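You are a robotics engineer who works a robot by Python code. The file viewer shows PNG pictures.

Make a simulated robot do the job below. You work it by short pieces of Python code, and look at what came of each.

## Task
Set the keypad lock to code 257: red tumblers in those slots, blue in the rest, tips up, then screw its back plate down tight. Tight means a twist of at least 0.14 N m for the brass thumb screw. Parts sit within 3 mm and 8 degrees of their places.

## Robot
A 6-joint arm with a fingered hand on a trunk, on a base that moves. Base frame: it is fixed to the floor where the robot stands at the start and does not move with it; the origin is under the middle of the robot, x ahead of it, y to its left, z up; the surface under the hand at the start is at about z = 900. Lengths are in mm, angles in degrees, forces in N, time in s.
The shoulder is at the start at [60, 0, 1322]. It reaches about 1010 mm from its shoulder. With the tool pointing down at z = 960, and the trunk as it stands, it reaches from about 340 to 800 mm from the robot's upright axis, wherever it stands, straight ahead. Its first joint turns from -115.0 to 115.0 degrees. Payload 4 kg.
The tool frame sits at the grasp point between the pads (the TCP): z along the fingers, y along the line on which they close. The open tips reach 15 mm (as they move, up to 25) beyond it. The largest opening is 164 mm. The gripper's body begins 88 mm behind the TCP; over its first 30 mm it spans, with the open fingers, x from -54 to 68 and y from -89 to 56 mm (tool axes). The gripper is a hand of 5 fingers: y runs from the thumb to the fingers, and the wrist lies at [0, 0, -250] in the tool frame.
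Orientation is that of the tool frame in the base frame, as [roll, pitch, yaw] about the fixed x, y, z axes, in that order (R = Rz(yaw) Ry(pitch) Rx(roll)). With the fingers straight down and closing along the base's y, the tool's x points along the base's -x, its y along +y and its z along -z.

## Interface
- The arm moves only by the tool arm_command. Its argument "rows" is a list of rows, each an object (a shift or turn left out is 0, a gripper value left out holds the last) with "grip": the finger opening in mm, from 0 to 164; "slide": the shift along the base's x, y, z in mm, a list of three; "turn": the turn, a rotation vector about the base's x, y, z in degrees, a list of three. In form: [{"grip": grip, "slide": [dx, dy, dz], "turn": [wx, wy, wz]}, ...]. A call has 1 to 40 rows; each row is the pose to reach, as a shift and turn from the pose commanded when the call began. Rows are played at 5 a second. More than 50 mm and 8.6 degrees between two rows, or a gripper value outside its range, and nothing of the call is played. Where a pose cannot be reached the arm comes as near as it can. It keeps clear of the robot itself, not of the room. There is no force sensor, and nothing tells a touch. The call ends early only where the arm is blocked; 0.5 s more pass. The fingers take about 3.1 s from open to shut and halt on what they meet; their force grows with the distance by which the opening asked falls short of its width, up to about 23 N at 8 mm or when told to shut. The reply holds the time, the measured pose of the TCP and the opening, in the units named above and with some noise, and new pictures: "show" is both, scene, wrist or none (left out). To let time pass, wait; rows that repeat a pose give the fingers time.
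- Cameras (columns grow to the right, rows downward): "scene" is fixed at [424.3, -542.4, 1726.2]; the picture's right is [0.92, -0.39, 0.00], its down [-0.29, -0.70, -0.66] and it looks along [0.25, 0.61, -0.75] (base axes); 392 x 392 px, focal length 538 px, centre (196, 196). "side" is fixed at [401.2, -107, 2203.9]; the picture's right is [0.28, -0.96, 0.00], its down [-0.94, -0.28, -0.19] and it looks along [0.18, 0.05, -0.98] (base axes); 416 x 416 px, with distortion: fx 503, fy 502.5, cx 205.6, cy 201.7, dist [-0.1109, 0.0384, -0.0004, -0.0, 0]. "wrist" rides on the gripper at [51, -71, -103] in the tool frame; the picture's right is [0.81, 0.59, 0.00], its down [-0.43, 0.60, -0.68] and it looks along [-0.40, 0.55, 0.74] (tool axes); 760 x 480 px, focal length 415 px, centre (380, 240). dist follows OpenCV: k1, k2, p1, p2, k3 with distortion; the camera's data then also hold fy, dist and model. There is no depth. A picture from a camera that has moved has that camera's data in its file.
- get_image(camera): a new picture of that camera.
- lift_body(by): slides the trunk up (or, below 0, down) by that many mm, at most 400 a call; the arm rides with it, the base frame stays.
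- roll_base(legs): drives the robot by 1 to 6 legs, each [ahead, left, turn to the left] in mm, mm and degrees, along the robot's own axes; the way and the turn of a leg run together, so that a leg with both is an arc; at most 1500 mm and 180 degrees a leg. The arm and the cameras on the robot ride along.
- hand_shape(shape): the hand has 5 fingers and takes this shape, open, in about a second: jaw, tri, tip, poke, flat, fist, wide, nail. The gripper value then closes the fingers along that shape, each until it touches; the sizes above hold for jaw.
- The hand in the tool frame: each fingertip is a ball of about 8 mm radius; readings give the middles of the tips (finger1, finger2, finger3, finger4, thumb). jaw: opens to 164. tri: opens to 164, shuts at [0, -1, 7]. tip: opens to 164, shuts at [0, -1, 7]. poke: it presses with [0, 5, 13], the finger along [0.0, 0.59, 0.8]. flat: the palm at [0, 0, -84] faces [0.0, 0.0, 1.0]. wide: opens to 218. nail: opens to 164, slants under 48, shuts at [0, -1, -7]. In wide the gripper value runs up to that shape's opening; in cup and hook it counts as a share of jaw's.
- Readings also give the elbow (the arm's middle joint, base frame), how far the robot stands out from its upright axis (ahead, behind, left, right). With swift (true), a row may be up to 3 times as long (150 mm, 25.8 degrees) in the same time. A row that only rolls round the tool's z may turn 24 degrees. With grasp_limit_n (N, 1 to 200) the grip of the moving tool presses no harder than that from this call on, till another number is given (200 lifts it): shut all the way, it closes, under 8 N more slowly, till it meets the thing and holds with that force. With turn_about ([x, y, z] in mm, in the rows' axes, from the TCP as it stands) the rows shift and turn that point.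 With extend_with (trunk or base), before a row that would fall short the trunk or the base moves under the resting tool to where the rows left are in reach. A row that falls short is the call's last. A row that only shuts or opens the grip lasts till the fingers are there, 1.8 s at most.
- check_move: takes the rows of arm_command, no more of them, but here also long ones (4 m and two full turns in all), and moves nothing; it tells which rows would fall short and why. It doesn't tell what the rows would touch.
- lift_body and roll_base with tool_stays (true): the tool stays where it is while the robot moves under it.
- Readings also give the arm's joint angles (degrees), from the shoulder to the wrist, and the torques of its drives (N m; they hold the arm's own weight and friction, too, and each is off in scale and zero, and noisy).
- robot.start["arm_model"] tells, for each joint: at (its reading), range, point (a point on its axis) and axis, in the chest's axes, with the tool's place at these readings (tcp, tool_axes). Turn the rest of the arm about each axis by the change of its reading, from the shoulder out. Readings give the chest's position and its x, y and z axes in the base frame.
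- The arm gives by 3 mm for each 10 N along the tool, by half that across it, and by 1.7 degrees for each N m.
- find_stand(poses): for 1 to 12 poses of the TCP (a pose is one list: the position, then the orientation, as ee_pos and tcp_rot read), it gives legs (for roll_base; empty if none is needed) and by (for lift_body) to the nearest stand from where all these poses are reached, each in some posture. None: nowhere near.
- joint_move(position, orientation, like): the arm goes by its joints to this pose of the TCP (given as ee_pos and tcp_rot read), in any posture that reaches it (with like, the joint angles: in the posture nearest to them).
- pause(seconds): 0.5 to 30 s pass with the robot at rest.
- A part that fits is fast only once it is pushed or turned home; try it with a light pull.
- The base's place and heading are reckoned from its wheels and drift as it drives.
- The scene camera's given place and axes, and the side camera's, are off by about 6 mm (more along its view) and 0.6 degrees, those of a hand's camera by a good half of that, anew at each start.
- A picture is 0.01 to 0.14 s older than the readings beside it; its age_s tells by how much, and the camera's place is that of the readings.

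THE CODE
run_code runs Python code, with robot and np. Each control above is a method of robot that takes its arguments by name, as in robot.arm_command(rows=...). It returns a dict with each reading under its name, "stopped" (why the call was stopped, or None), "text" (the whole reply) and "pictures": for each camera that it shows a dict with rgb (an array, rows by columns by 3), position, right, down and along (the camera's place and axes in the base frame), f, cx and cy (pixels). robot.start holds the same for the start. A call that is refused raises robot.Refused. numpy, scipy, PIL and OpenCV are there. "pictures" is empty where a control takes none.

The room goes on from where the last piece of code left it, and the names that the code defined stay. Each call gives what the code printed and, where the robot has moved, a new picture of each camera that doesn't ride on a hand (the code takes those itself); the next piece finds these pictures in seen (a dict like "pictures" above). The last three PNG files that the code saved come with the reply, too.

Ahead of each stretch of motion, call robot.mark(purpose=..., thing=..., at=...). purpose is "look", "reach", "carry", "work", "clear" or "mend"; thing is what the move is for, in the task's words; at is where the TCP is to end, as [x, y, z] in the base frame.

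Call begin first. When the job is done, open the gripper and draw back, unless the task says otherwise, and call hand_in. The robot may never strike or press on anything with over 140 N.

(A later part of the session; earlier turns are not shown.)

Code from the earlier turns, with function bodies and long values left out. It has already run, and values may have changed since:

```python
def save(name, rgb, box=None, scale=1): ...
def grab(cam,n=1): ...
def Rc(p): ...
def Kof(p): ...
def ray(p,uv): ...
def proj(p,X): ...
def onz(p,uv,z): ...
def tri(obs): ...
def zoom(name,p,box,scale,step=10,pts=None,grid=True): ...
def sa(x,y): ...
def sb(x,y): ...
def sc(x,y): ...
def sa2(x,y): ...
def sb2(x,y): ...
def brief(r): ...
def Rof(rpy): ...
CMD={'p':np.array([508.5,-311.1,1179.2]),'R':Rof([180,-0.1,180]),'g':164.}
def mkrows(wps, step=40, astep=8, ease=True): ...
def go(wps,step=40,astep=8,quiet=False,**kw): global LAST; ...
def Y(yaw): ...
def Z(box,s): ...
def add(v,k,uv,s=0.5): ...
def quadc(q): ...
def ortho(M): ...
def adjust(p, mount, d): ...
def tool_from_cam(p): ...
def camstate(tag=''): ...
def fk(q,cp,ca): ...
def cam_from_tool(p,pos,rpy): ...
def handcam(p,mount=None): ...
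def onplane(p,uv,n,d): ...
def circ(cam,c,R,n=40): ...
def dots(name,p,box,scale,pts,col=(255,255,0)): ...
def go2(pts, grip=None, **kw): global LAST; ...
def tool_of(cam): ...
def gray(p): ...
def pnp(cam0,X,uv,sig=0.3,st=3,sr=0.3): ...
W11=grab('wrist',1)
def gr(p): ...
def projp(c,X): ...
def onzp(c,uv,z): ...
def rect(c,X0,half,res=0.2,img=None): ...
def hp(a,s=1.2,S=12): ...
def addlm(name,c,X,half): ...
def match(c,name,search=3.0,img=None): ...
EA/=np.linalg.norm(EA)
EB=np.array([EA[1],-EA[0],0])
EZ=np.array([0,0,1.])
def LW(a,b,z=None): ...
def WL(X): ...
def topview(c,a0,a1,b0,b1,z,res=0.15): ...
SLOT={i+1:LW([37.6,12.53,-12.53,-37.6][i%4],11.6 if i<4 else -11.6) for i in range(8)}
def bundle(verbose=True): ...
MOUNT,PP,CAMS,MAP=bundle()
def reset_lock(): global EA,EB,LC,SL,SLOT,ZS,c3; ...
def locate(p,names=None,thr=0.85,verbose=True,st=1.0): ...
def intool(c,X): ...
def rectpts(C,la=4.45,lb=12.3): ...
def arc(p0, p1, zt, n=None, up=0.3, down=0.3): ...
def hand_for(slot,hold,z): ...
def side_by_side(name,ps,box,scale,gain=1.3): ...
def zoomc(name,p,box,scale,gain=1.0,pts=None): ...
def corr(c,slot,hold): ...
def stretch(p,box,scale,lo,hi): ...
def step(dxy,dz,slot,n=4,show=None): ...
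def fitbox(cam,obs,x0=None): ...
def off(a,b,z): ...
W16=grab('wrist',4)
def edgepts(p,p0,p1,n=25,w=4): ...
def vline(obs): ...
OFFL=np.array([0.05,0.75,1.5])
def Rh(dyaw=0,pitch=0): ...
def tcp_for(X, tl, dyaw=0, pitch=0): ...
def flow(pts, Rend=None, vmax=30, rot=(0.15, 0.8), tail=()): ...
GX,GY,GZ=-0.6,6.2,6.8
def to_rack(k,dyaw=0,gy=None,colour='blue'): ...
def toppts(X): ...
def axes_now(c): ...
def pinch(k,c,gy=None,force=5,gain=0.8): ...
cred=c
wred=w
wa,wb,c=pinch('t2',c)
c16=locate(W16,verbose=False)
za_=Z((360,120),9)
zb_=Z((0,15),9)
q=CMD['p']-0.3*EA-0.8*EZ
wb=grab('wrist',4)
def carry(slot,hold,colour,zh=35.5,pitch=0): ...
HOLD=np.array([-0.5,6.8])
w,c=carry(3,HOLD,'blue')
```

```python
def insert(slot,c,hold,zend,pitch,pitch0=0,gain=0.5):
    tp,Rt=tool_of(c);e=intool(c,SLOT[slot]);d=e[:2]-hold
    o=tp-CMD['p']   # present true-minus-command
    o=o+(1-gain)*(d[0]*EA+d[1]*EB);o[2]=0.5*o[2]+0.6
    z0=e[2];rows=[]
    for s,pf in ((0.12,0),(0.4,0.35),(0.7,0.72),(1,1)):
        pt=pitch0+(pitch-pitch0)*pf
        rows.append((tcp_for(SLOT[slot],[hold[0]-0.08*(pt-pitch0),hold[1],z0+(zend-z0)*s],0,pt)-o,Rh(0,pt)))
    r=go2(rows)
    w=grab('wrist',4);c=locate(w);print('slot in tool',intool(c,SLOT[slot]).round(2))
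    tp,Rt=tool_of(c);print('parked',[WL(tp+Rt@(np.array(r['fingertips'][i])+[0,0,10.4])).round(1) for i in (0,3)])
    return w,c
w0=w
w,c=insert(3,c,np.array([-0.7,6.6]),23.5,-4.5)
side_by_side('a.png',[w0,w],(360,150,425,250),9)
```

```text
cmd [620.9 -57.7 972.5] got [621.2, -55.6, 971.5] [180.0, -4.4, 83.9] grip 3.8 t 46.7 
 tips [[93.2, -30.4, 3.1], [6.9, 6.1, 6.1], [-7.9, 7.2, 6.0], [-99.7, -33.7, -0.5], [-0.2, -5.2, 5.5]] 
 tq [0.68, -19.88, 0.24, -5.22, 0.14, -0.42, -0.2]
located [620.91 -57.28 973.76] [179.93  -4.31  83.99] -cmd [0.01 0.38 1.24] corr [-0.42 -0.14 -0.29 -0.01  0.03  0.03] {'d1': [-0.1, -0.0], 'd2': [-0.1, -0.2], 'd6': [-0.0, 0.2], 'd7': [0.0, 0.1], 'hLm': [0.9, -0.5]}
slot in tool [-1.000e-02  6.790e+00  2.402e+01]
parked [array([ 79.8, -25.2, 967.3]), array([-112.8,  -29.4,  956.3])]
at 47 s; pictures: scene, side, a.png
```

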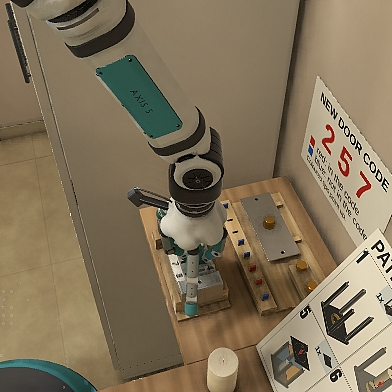

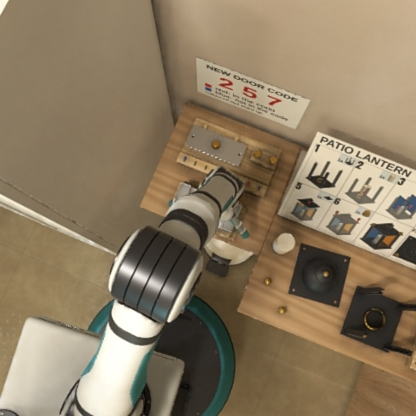

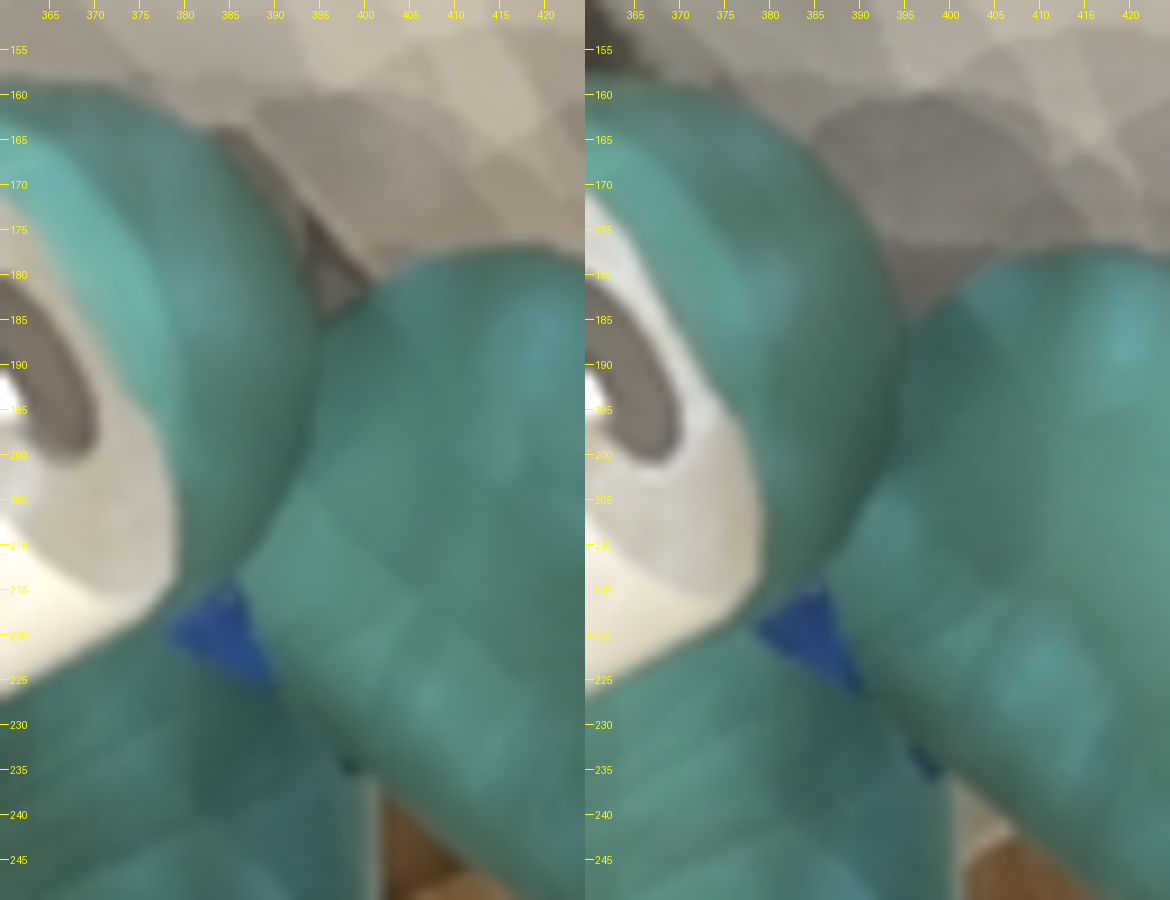

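```python
def release(slot,colour,back=1.8,da=0.0,g=22):
    q=CMD['p']-back*EB+da*EA
    robot.mark(purpose='clear',thing=colour+' tumbler',at=q.tolist())
    r=go2([(q,None,g),(q,None,g),(q,None,g),(q,None,g)])
    w=grab('wrist',3);c=locate(w)
    X=SLOT[slot].copy();X[2]=960.8
    zoomc('a.png',w,(335,140,445,245),9,1.2,pts=projp(c,np.vstack([toppts(X),rectpts(SLOT[slot])])))
    return w,c
w,c=release(3,'blue')
```

```text
cmd [619.1 -57.5 972.5] got [618.2, -57.0, 971.7] [180.0, -4.4, 84.0] grip 23.7 t 48.0 
 tips [[107.4, -34.9, -6.0], [12.4, 15.8, 5.6], [-11.9, 16.7, 6.9], [-104.2, -33.8, -3.4], [-0.2, -18.1, 6.0]] 
 tq [0.74, -19.86, 0.76, -5.79, 0.21, -0.34, -0.22]
located [618.34 -57.2  973.92] [179.9   -4.22  84.03] -cmd [-0.77  0.27  1.41] corr [-0.35 -0.24  0.97 -0.01  0.02  0.03] {'d1': [0.0, -0.1], 'd2': [-0.2, -0.1], 'd6': [-0.0, 0.0], 'd7': [0.0, 0.1], 'hLm': [0.4, -0.1], 'hRm': [0.0, 0.3]}
at 48 s; pictures: scene, side, a.png
```

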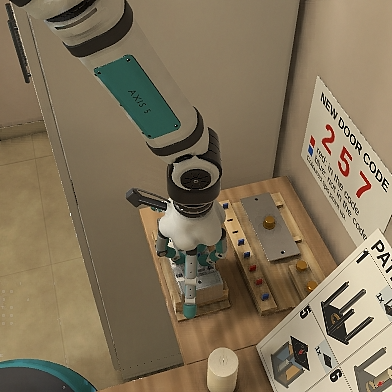

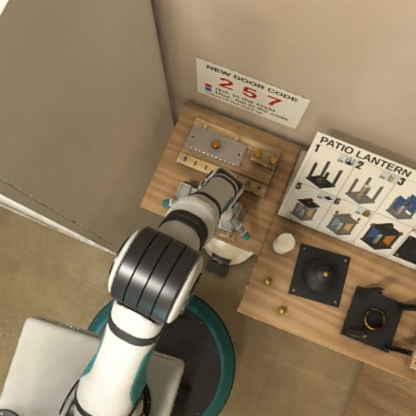

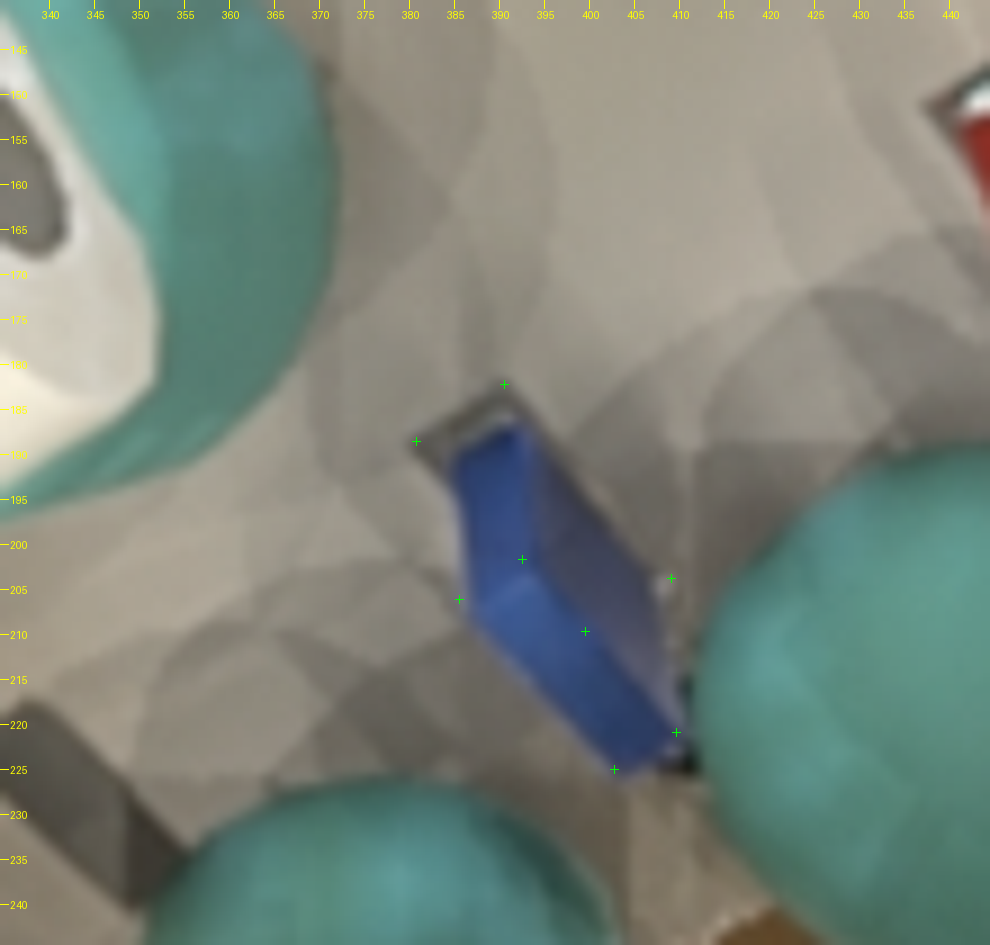

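```python
OFFR=np.array([0.15,0.2,0.9]);OFFL=np.array([0.2,0.3,0.8]);GY=6.6
def to_rack(k,dyaw=0,gy=None,colour='blue'):
    g=tcp_for(MAP[k],[GX,gy or GY,GZ],dyaw)-OFFR
    robot.mark(purpose='reach',thing=colour+' tumbler',at=g.tolist())
    p=CMD['p'];h=g+[0,0,12]
    mid1=p+0.12*(h-p);mid1[2]=990;mid2=p+0.8*(h-p);mid2[2]=986
    r=go2(flow([np.r_[p[:2],max(p[2]+4,984)],mid1,mid2,np.r_[h[:2],968],h],Rh(dyaw),tail=[g+[0,0,6],g+[0,0,2],g]))
    w=grab('wrist',3);c=locate(w);print(k,'in tool',intool(c,MAP[k]).round(2));return w,c
def pinch(k,c,gy=None,force=5):
    Rt=axes_now(c);e=intool(c,MAP[k])-np.array([GX,gy or GY,GZ])
    if np.abs(e).max()>2: print('too far off',e);return None,c
    ee=np.array([np.sign(v)*max(abs(v)-0.5,0.4*abs(v)) if abs(v)>0.35 else 0 for v in e]);q=CMD['p']+Rt@ee
    r=go2(([(q,None)] if ee.any() else [])+[(q,None,0)],grasp_limit_n=force)
    w2=grab('wrist',3);c2=locate(w2);print(k,'rack slot in tool',intool(c2,MAP[k]).round(2));return w2,c2
wa,c=to_rack('t3')
wb,c=pinch('t3',c)
side_by_side('a.png',[wa]+([wb] if wb else []),(360,150,425,250),9)
```

```text
cmd [717.  -37.4 936.7] got [716.2, -36.5, 937.1] [180.0, 0.0, 83.9] grip 21.9 t 50.5 
 tips [[113.5, -35.9, -10.7], [10.2, 16.2, 6.9], [-11.0, 14.9, 6.8], [-112.6, -36.8, -10.3], [-0.1, -18.4, 6.5]] 
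 tq [1.01, -23.67, 0.46, -6.97, 0.15, -0.32, -0.17]
located [715.68 -36.63 937.86] [1.7992e+02 1.0000e-02 8.3980e+01] -cmd [-1.31  0.73  1.13] corr [ 0.37  0.06 -0.05  0.   -0.    0.01] {'d2': [-0.0, -0.0], 'd3': [-0.0, -0.0], 'd4': [0.0, 0.0]}
t3 in tool [-0.94  8.1   7.05]
cmd [718.  -37.5 936.7] got [717.3, -36.7, 937.6] [180.0, 0.0, 83.9] grip 4.9 t 52.2 
 tips [[106.6, -34.9, -5.5], [7.5, 7.0, 5.7], [-8.5, 8.2, 5.8], [-106.9, -34.3, -5.8], [-0.2, -5.1, 3.9]] 
 tq [0.9, -23.69, 0.44, -6.49, 0.11, -0.31, -0.18]
located [716.86 -36.62 938.47] [ 1.7981e+02 -6.0000e-02  8.3990e+01] -cmd [-1.13  0.85  1.75] corr [-0.66  0.65 -0.3   0.01  0.01 -0.01] {'d2': [0.0, 0.0], 'd3': [-0.0, -0.1], 'd4': [0.0, 0.0]}
t3 rack slot in tool [-1.09  6.92  7.67]
at 52 s; pictures: scene, side, a.png
```

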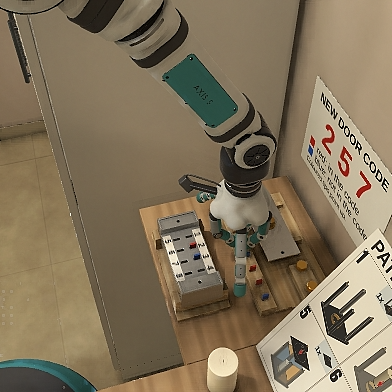

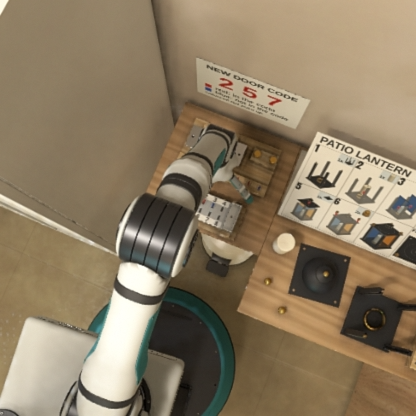

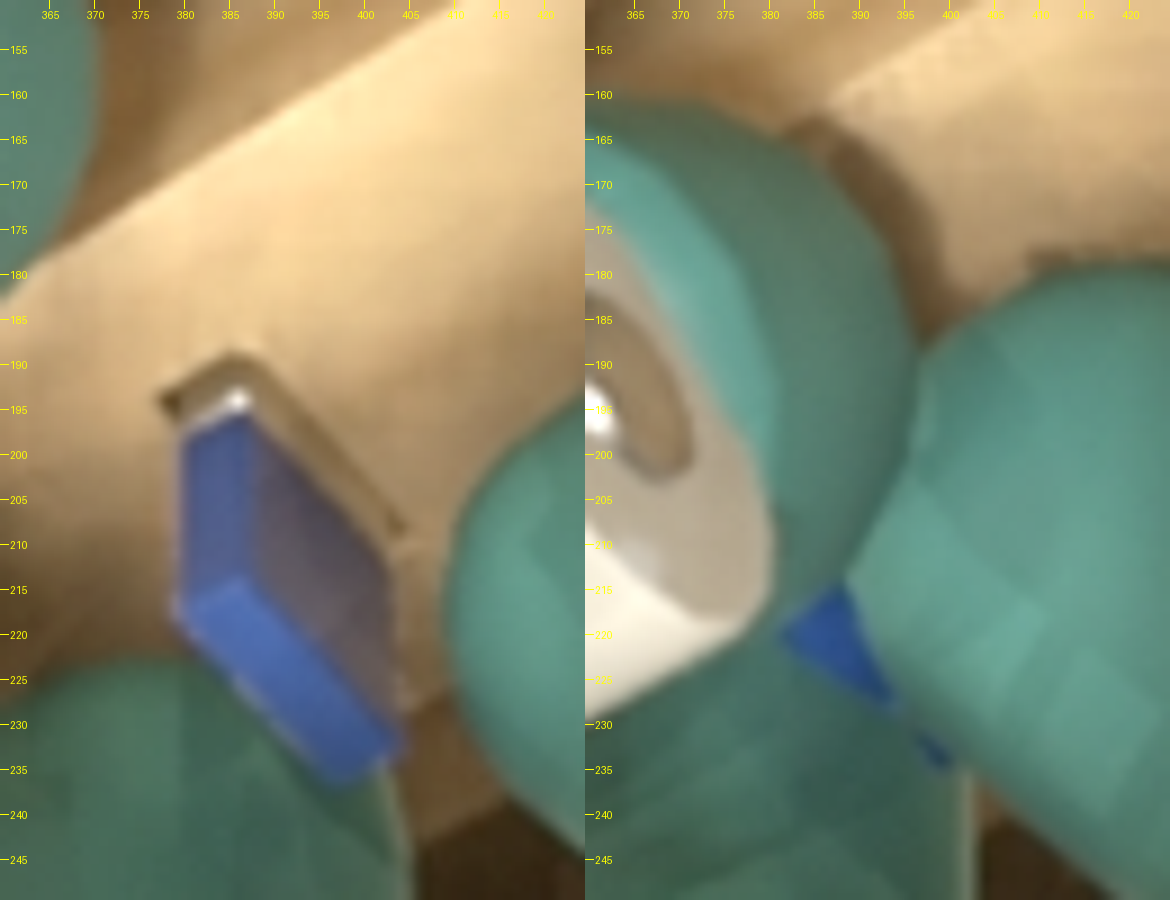

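```python
w,c=carry(4,np.array([-0.7,6.8]),'blue',zh=36.3)
side_by_side('a.png',[wb,w],(360,150,425,250),9);save('c.png',w['rgb'],scale=1.6)
```

```text
cmd [618.5 -80.  985.3] got [617.9, -77.6, 984.9] [180.0, 0.0, 83.9] grip 2.9 t 54.9 
 tips [[100.0, -33.5, 0.3], [7.6, 6.7, 5.8], [-8.8, 6.8, 5.9], [-94.0, -29.9, 3.1], [0.0, -5.3, 5.2]] 
 tq [0.97, -19.15, 0.25, -6.33, 0.09, -0.45, -0.16]
located [618.4  -78.53 985.88] [ 1.7995e+02 -3.0000e-02  8.3990e+01] -cmd [-0.07  1.48  0.56] corr [-0.36 -0.22  0.25 -0.01  0.02  0.05] {'d2': [0.0, -0.1], 'd3': [0.1, -0.1], 'd7': [-0.1, 0.0], 'd8': [-0.1, 0.2]}
slot in tool [-1.84  7.17 36.07]
parked [array([ 64.5, -28.7, 975.2]), array([-129.5,  -25.9,  972.3])]
at 55 s; pictures: scene, side, a.png, c.png
```

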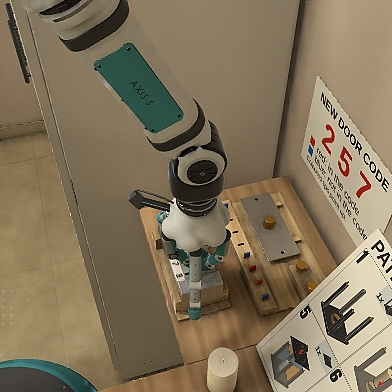

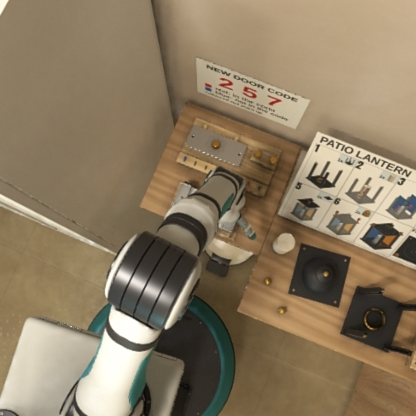

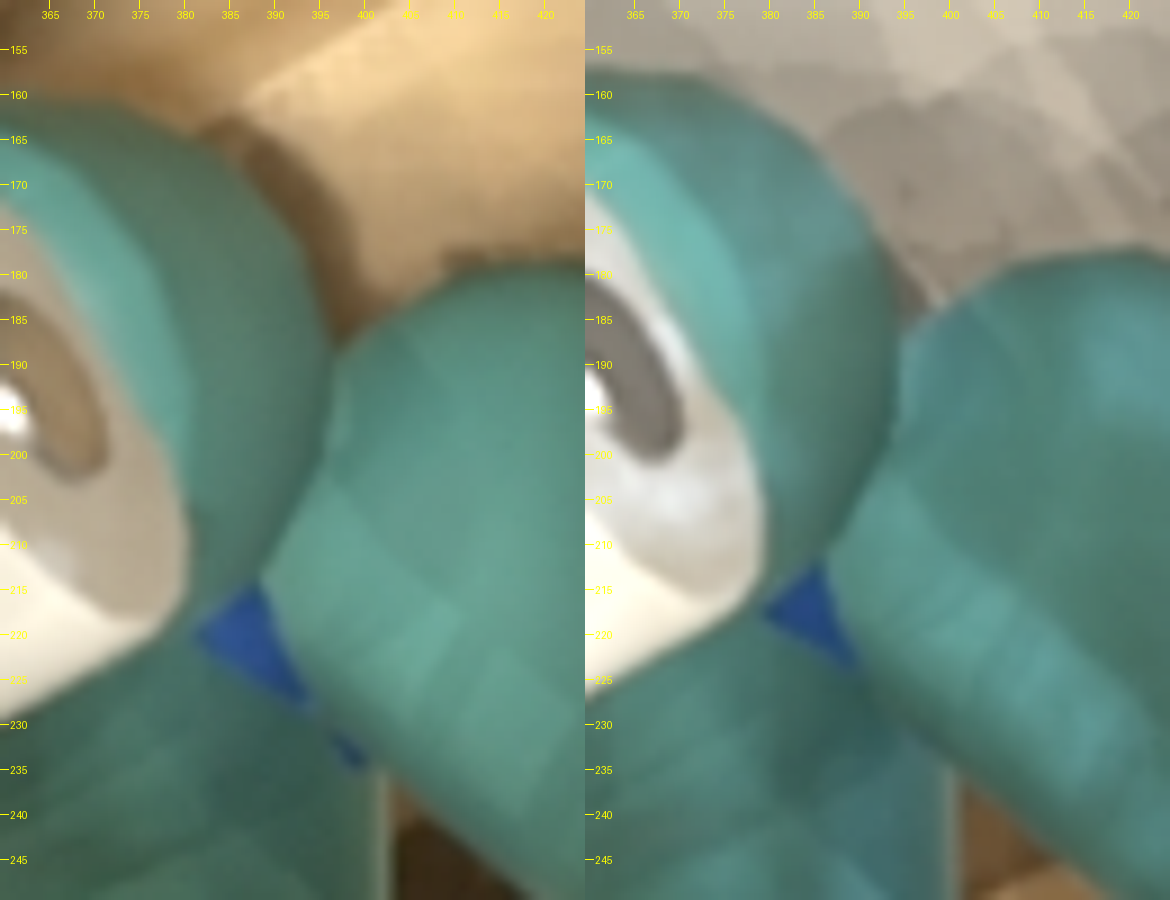

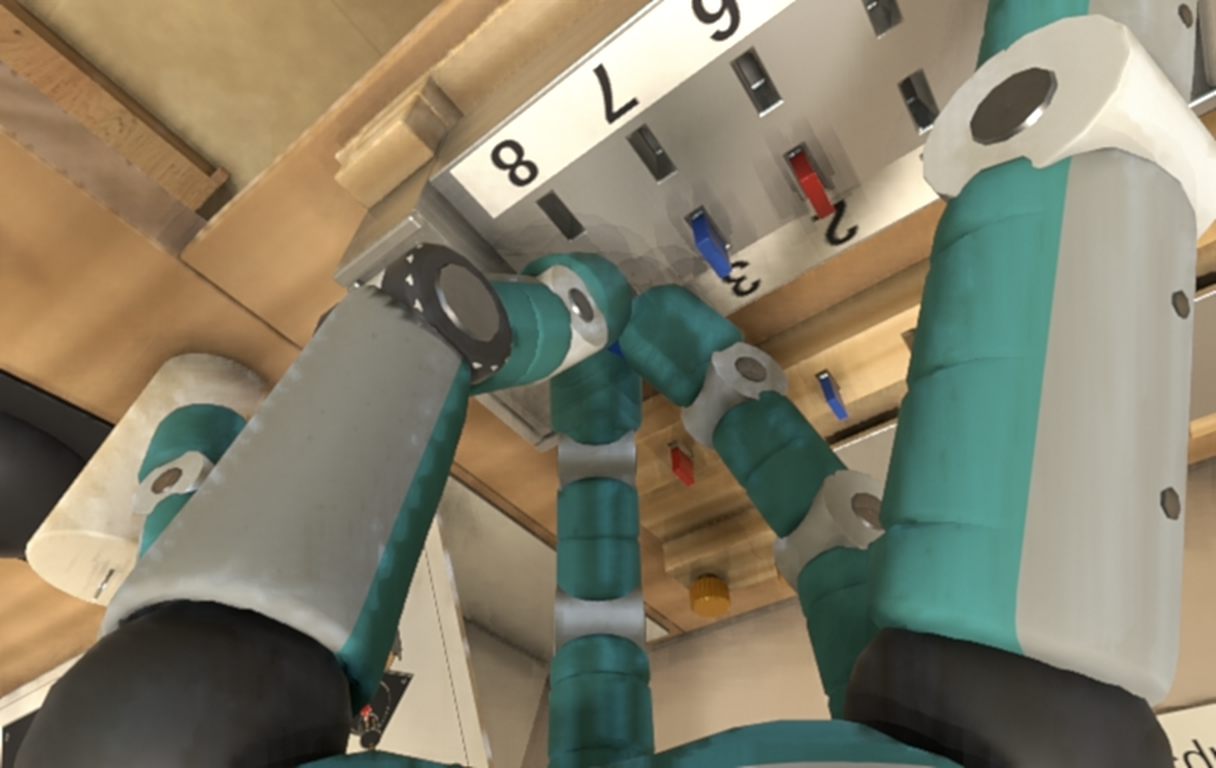

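```python
w0=w
w,c=insert(4,c,np.array([-0.7,6.5]),25.5,0,gain=0.55)
side_by_side('a.png',[w0,w],(360,150,425,250),9)
```

```text
cmd [618.8 -80.7 974.4] got [617.2, -80.2, 975.7] [180.0, 0.0, 84.0] grip 2.9 t 56.1 
 tips [[100.3, -33.1, -0.3], [7.6, 6.7, 5.8], [-8.8, 6.8, 5.9], [-94.0, -29.9, 3.1], [0.0, -5.3, 5.2]] 
 tq [0.7, -19.23, 0.54, -5.32, 0.16, -0.42, -0.16]
located [618.48 -81.1  976.15] [ 1.798e+02 -7.000e-02  8.406e+01] -cmd [-0.32 -0.42  1.72] corr [ 0.48 -1.41  0.27 -0.02  0.02  0.04] {'d2': [0.0, -0.1], 'd3': [0.0, -0.2], 'd7': [0.0, 0.1], 'd8': [-0.1, 0.2]}
slot in tool [ 0.7   6.76 26.36]
parked [array([ 62.2, -28. , 966.1]), array([-132.1,  -25.5,  962.4])]
at 56 s; pictures: scene, side, a.png
```

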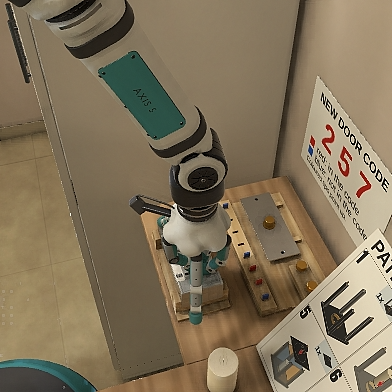

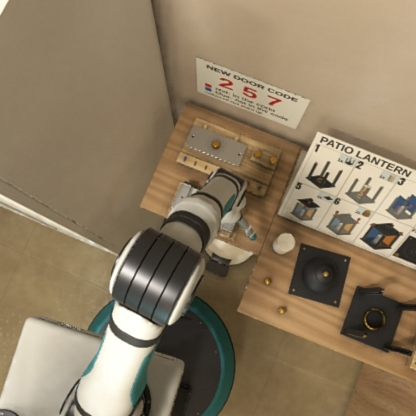

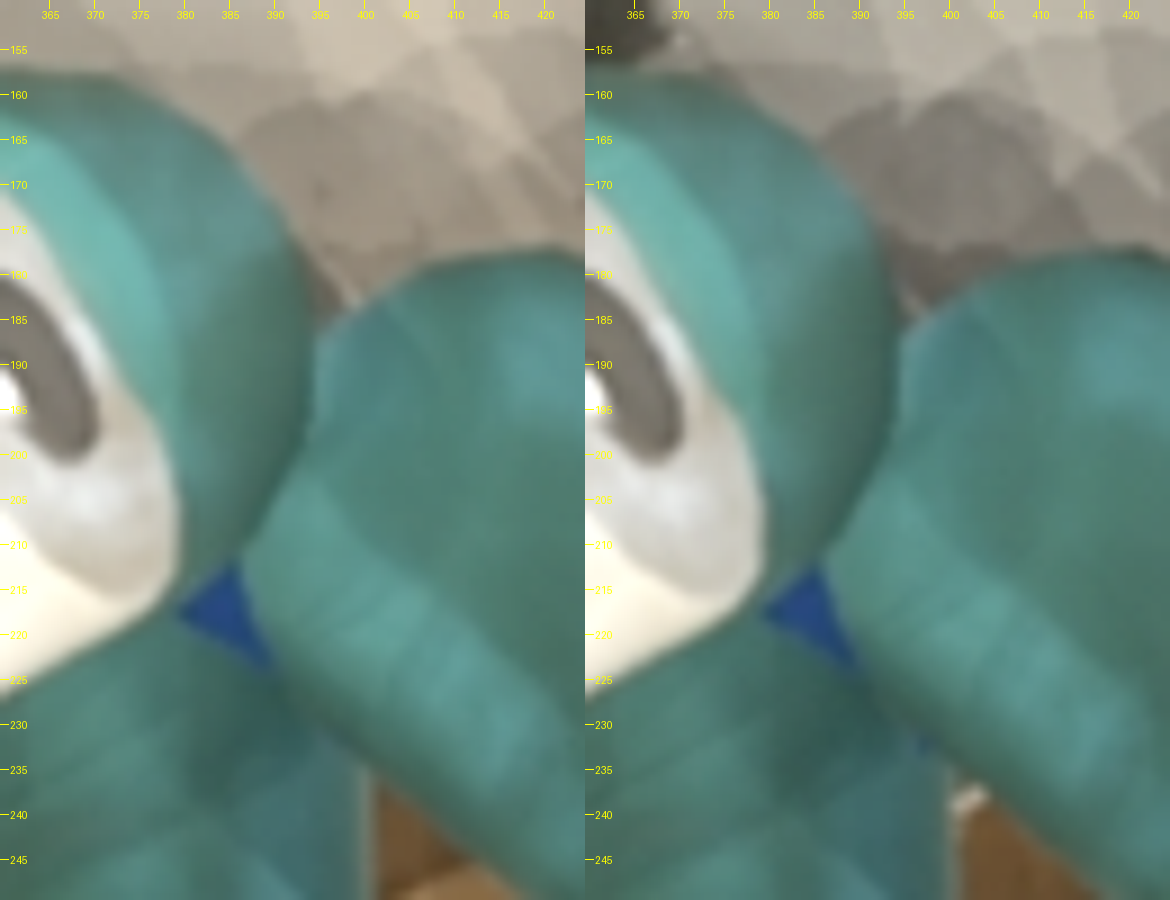

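```python
w,c=release(4,'blue',back=1.5,da=1.0,g=21)
```

```text
cmd [617.4 -79.5 974.4] got [616.0, -79.1, 975.0] [180.0, 0.0, 83.9] grip 21.7 t 57.4 
 tips [[105.1, -33.2, -3.9], [11.7, 15.1, 6.9], [-12.4, 15.8, 5.9], [-106.9, -35.1, -6.6], [-0.2, -16.9, 6.4]] 
 tq [1.51, -20.17, 0.49, -5.64, 0.08, -0.42, -0.2]
located [616.67 -79.81 975.75] [1.7987e+02 1.0000e-02 8.4050e+01] -cmd [-0.74 -0.28  1.31] corr [ 0.3   0.61  0.48  0.   -0.    0.02] {'d2': [0.0, -0.0], 'd7': [0.0, -0.0], 'd8': [-0.1, 0.1], 'hRm': [0.1, -0.1]}
at 57 s; pictures: scene, side, a.png
```

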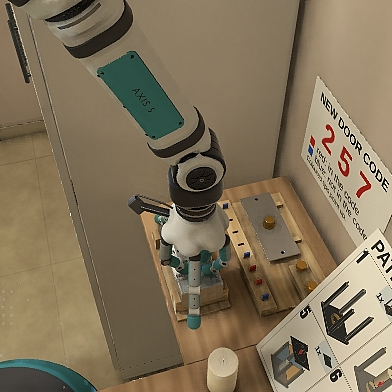

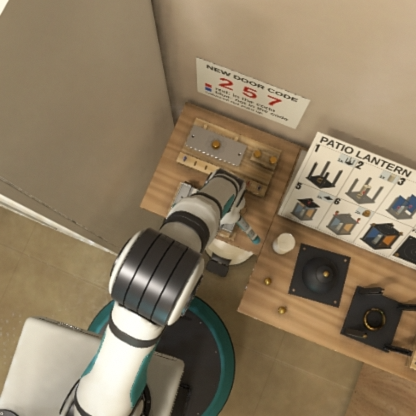

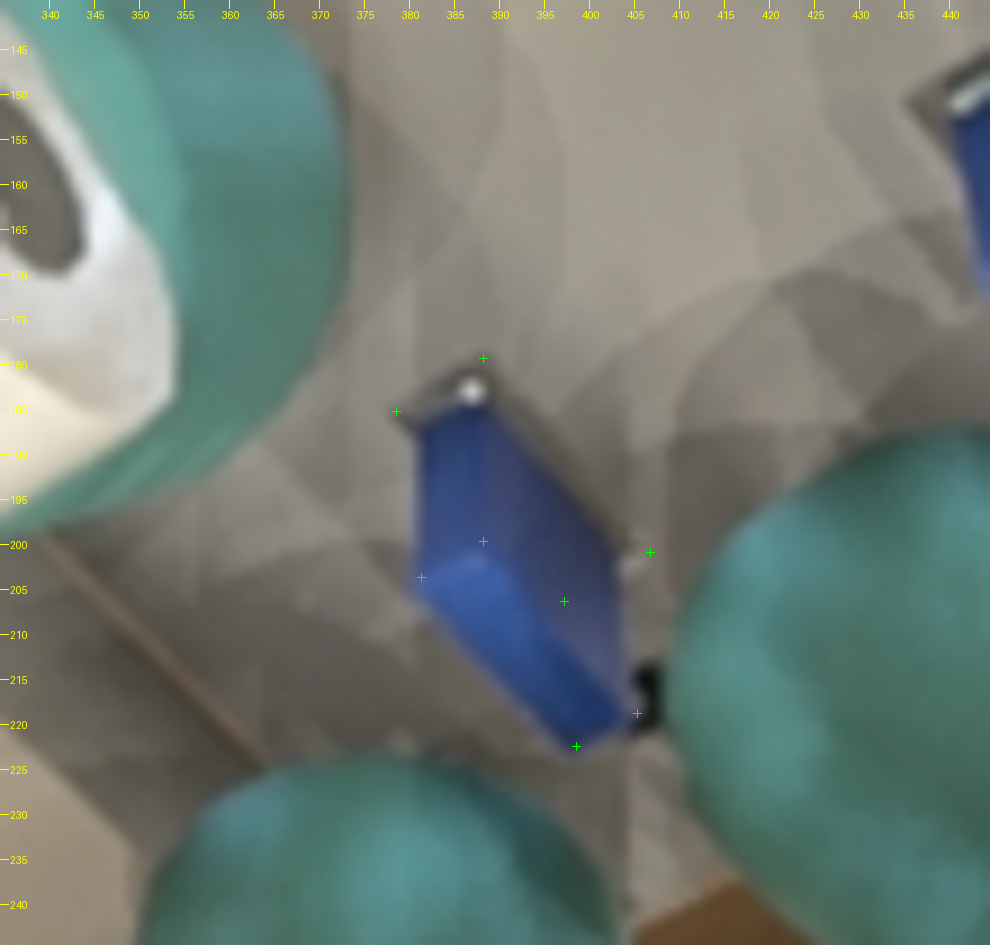

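```python
r1c=(MAP['r1a']+MAP['r1d'])/2
addlm('r1m',CAMS['W12'],r1c,7.5)
dy=13
g=tcp_for(MAP['t0'],[GX,GY,GZ],dy)-OFFR
robot.mark(purpose='reach',thing='blue tumbler',at=g.tolist())
p=CMD['p'];h=g+[0,0,13]
mid1=p+0.12*(h-p);mid1[2]=990;mid2=p+0.8*(h-p);mid2[2]=988
rows=flow([np.r_[p[:2],984],mid1,mid2,np.r_[h[:2],970],h],Rh(dy),rot=(0.1,0.5))
print(max(WL(q+Q.apply([113.5,-36,-10]))[0]+10 for q,Q in rows))
r=go2(rows)
w=grab('wrist',4);c=locate(w);print('t0 in tool',intool(c,MAP['t0']).round(2))
save('c.png',w['rgb'],scale=1.6);zoomc('a.png',w,(335,140,445,245),9,1.2,pts=projp(c,toppts(MAP['t0'])))
```

```text
216.34458330987815
cmd [725.7  50.6 949.7] got [723.7, 52.5, 950.3] [-179.8, -0.1, 96.8] grip 20.3 t 60.1 
 tips [[112.9, -36.5, -11.2], [11.2, 14.8, 7.0], [-11.3, 15.5, 6.7], [-111.4, -36.0, -9.6], [0.3, -18.8, 7.2]] 
 tq [0.59, -24.12, 0.45, -6.55, 0.14, -0.46, -0.15]
located [724.5   51.56 950.36] [ 1.7997e+02 -1.0000e-02  9.6850e+01] -cmd [-1.19  0.93  0.65] corr [-1.23  0.79 -0.77  0.01  0.01 -0.01] {'d1': [0.0, -0.0]}
t0 in tool [-1.45  7.84 19.55]
at 60 s; pictures: scene, side, c.png, a.png
```

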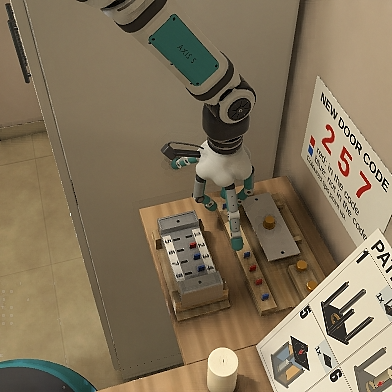

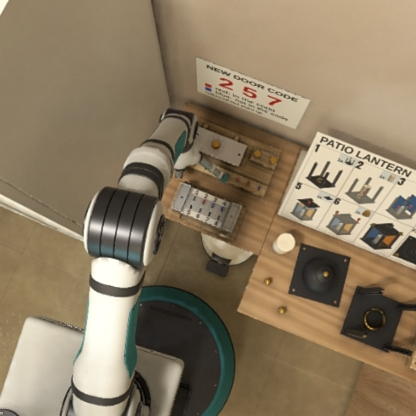

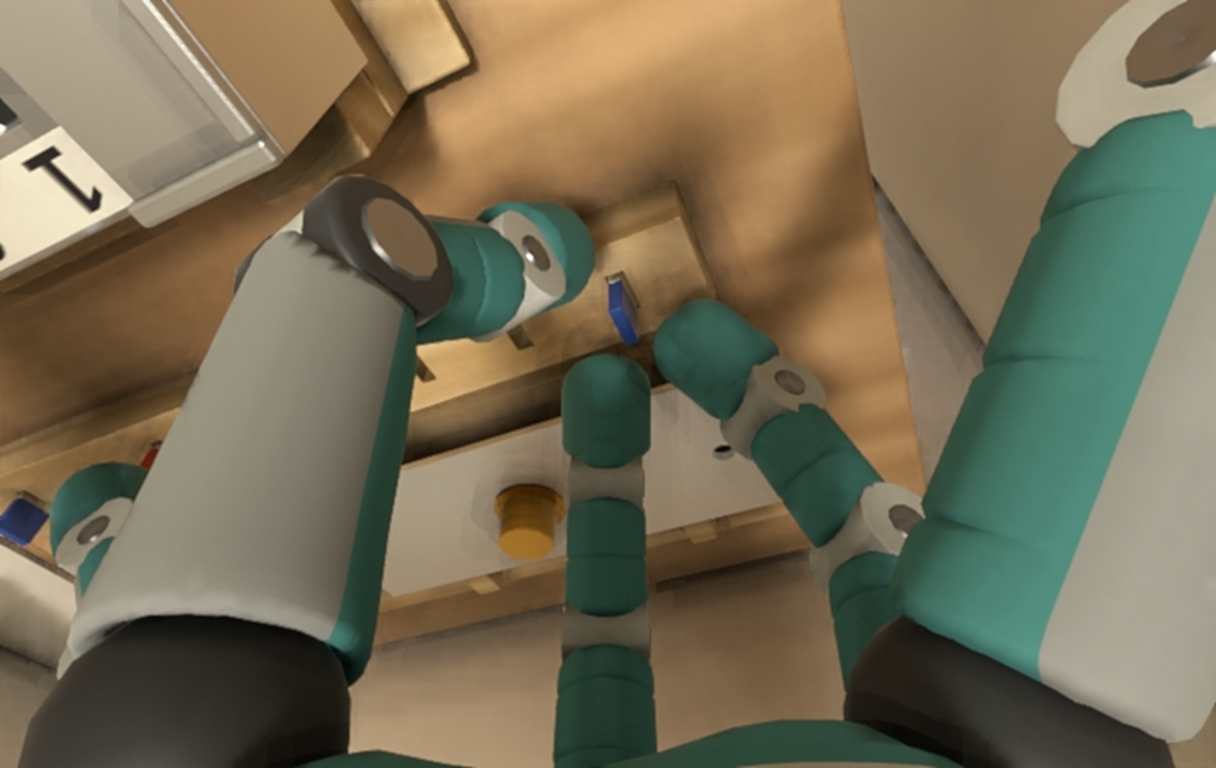

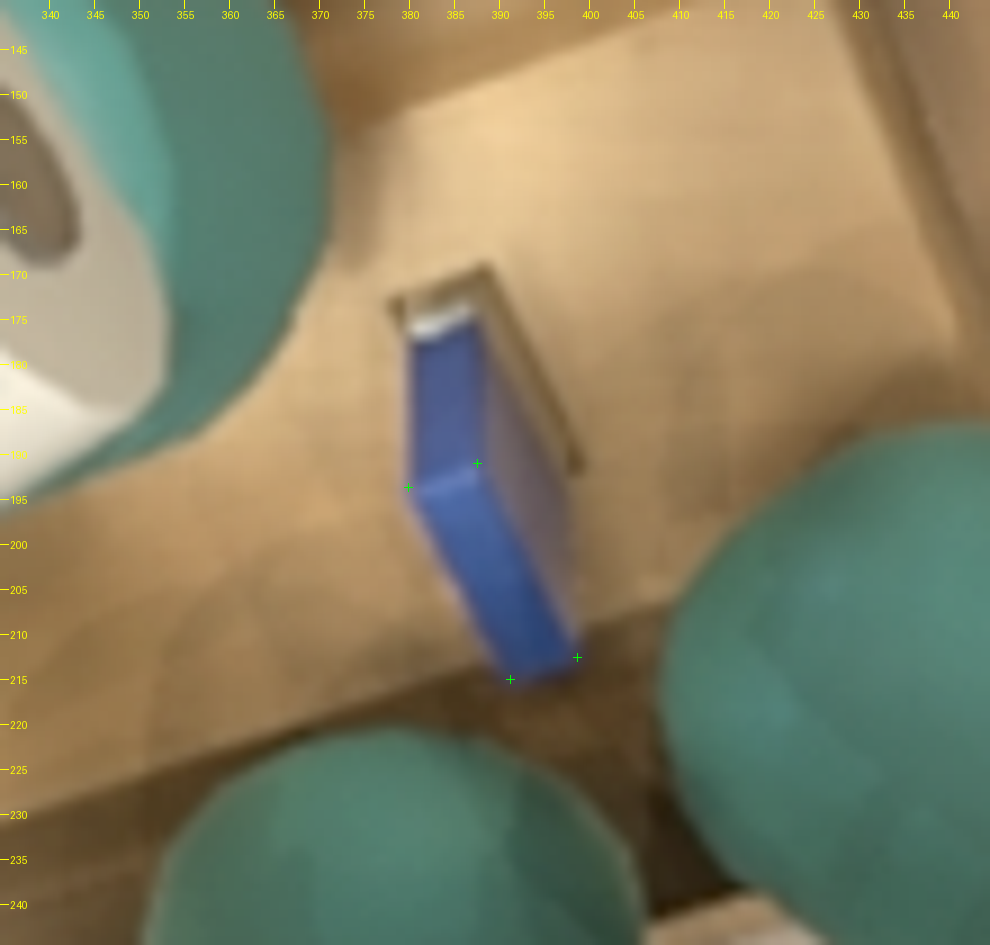

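```python
Rt=axes_now(c);q=CMD['p']+Rt@np.array([-0.45,1.2,0]);q[2]=936.9
r=go2([(q+[0,0,7],None),(q+[0,0,2],None),(q,None)])
wa=grab('wrist',3);c=locate(wa);print('t0 in tool',intool(c,MAP['t0']).round(2))
zoomc('b.png',wa,(335,140,445,245),9,1.2,pts=projp(c,toppts(MAP['t0'])))
wb,c=pinch('t0',c)
side_by_side('a.png',[wa]+([wb] if wb else []),(360,150,425,250),9)
```

```text
cmd [726.9  50.3 936.9] got [725.9, 52.6, 936.8] [-179.8, -0.1, 96.8] grip 20.3 t 61.2 
 tips [[112.9, -36.5, -11.2], [11.2, 14.8, 7.0], [-11.3, 15.5, 6.7], [-111.4, -36.0, -9.6], [0.3, -18.8, 7.2]] 
 tq [1.32, -23.99, 0.61, -6.9, 0.14, -0.24, -0.2]
located [726.28  51.41 937.73] [ 1.800e+02 -2.000e-02  9.679e+01] -cmd [-0.65  1.09  0.83] corr [-0.45 -0.19 -0.15 -0.    0.01 -0.  ] {'r1m': [-0.1, -0.1]}
t0 in tool [-1.08  6.1   6.92]
cmd [726.8  50.1 936.9] got [726.0, 52.5, 936.8] [-179.8, -0.1, 96.7] grip 5.9 t 62.8 
 tips [[106.0, -34.8, -4.7], [7.3, 8.2, 7.0], [-9.0, 11.0, 6.5], [-105.6, -34.6, -5.3], [-0.2, -6.0, 5.5]] 
 tq [0.95, -24.14, 0.81, -6.09, 0.15, -0.31, -0.21]
no landmarks
t0 rack slot in tool [-1.19  5.5   7.09]
at 63 s; pictures: scene, side, b.png, a.png
```

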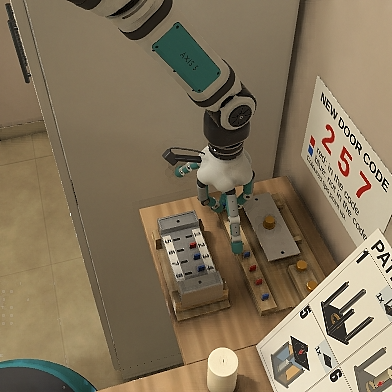

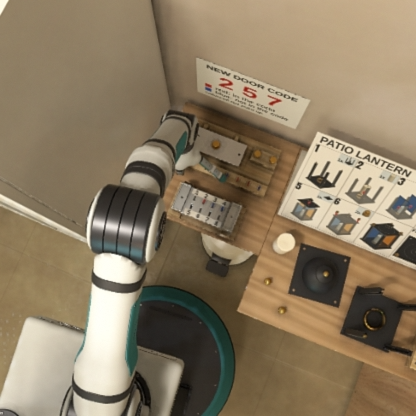

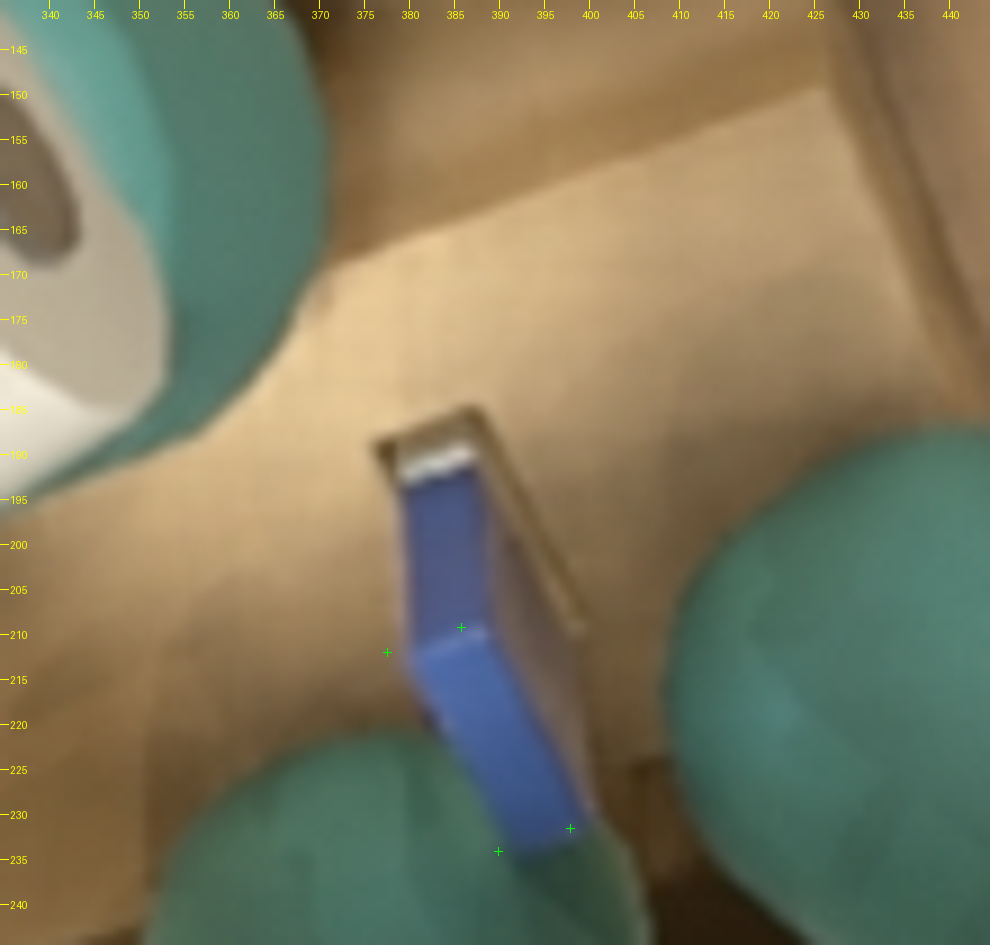

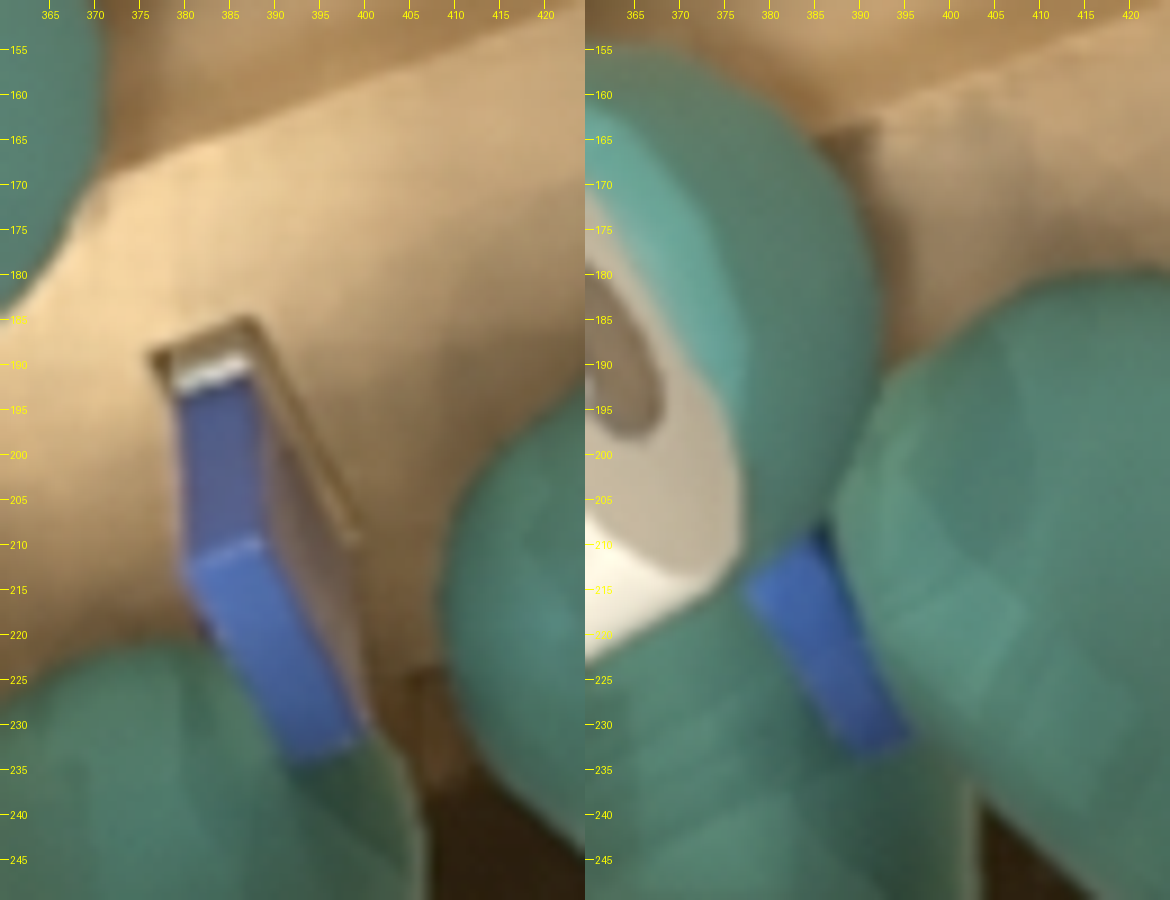

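```python
def carry(slot,hold,colour,zh=35.5,pitch=0,dyaw=0,rot=(0.25,0.85)):
    g=tcp_for(SLOT[slot],[hold[0],hold[1],zh],dyaw,pitch)-OFFL
    robot.mark(purpose='carry',thing=colour+' tumbler',at=g.tolist())
    p=CMD['p'].copy();up=[(p+[0,0,dz],None) for dz in (4,11,20)]
    CMD['p']=p+[0,0,20]
    m1=p+0.1*(g-p);m1[2]=994;m2=p+0.5*(g-p);m2[2]=1005;m3=p+0.93*(g-p);m3[2]=1001
    rows=flow([np.r_[p[:2],972],m1,m2,m3,g+[0,0,7]],Rh(dyaw,pitch),rot=rot,tail=[g+[0,0,2],g])
    CMD['p']=p
    r=go2(up+rows)
    w=grab('wrist',6);c=locate(w);print('slot in tool',intool(c,SLOT[slot]).round(2))
    tp,Rt=tool_of(c);print('parked',[WL(tp+Rt@(np.array(r['fingertips'][i])+[0,0,10.4])).round(1) for i in (0,3)])
    return w,c
w,c=carry(1,np.array([-1.0,6.3]),'blue',zh=37,dyaw=5,rot=(0.45,0.9))
side_by_side('a.png',[wb,w],(360,150,425,250),9);save('c.png',w['rgb'],scale=1.6)
```

```text
cmd [626.4  -5.7 986. ] got [625.0, -3.4, 987.4] [-179.6, 0.2, 89.1] grip 3.9 t 65.8 
 tips [[99.2, -30.9, -0.7], [6.8, 6.6, 7.0], [-9.5, 10.3, 5.7], [-99.4, -32.7, 0.8], [0.0, -7.1, 6.1]] 
 tq [1.01, -19.11, 0.46, -6.32, 0.08, -0.38, -0.13]
located [625.05  -3.17 987.82] [-179.81    0.18   89.15] -cmd [-1.35  2.49  1.81] corr [-0.24  0.2  -0.11 -0.    0.04  0.01] {'d3': [0.0, -0.0], 'd5': [0.0, -0.1], 'd6': [-0.0, 0.0], 'd8': [-0.0, 0.1], 'pRm': [0.2, -0.7], 'hLm': [0.1, 0.1], 'r1m': [-0.3, 0.0]}
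slot in tool [-3.03  8.01 37.99]
parked [array([136.1, -35.8, 977.9]), array([-61.9, -20.7, 977. ])]
at 66 s; pictures: scene, side, a.png, c.png
```

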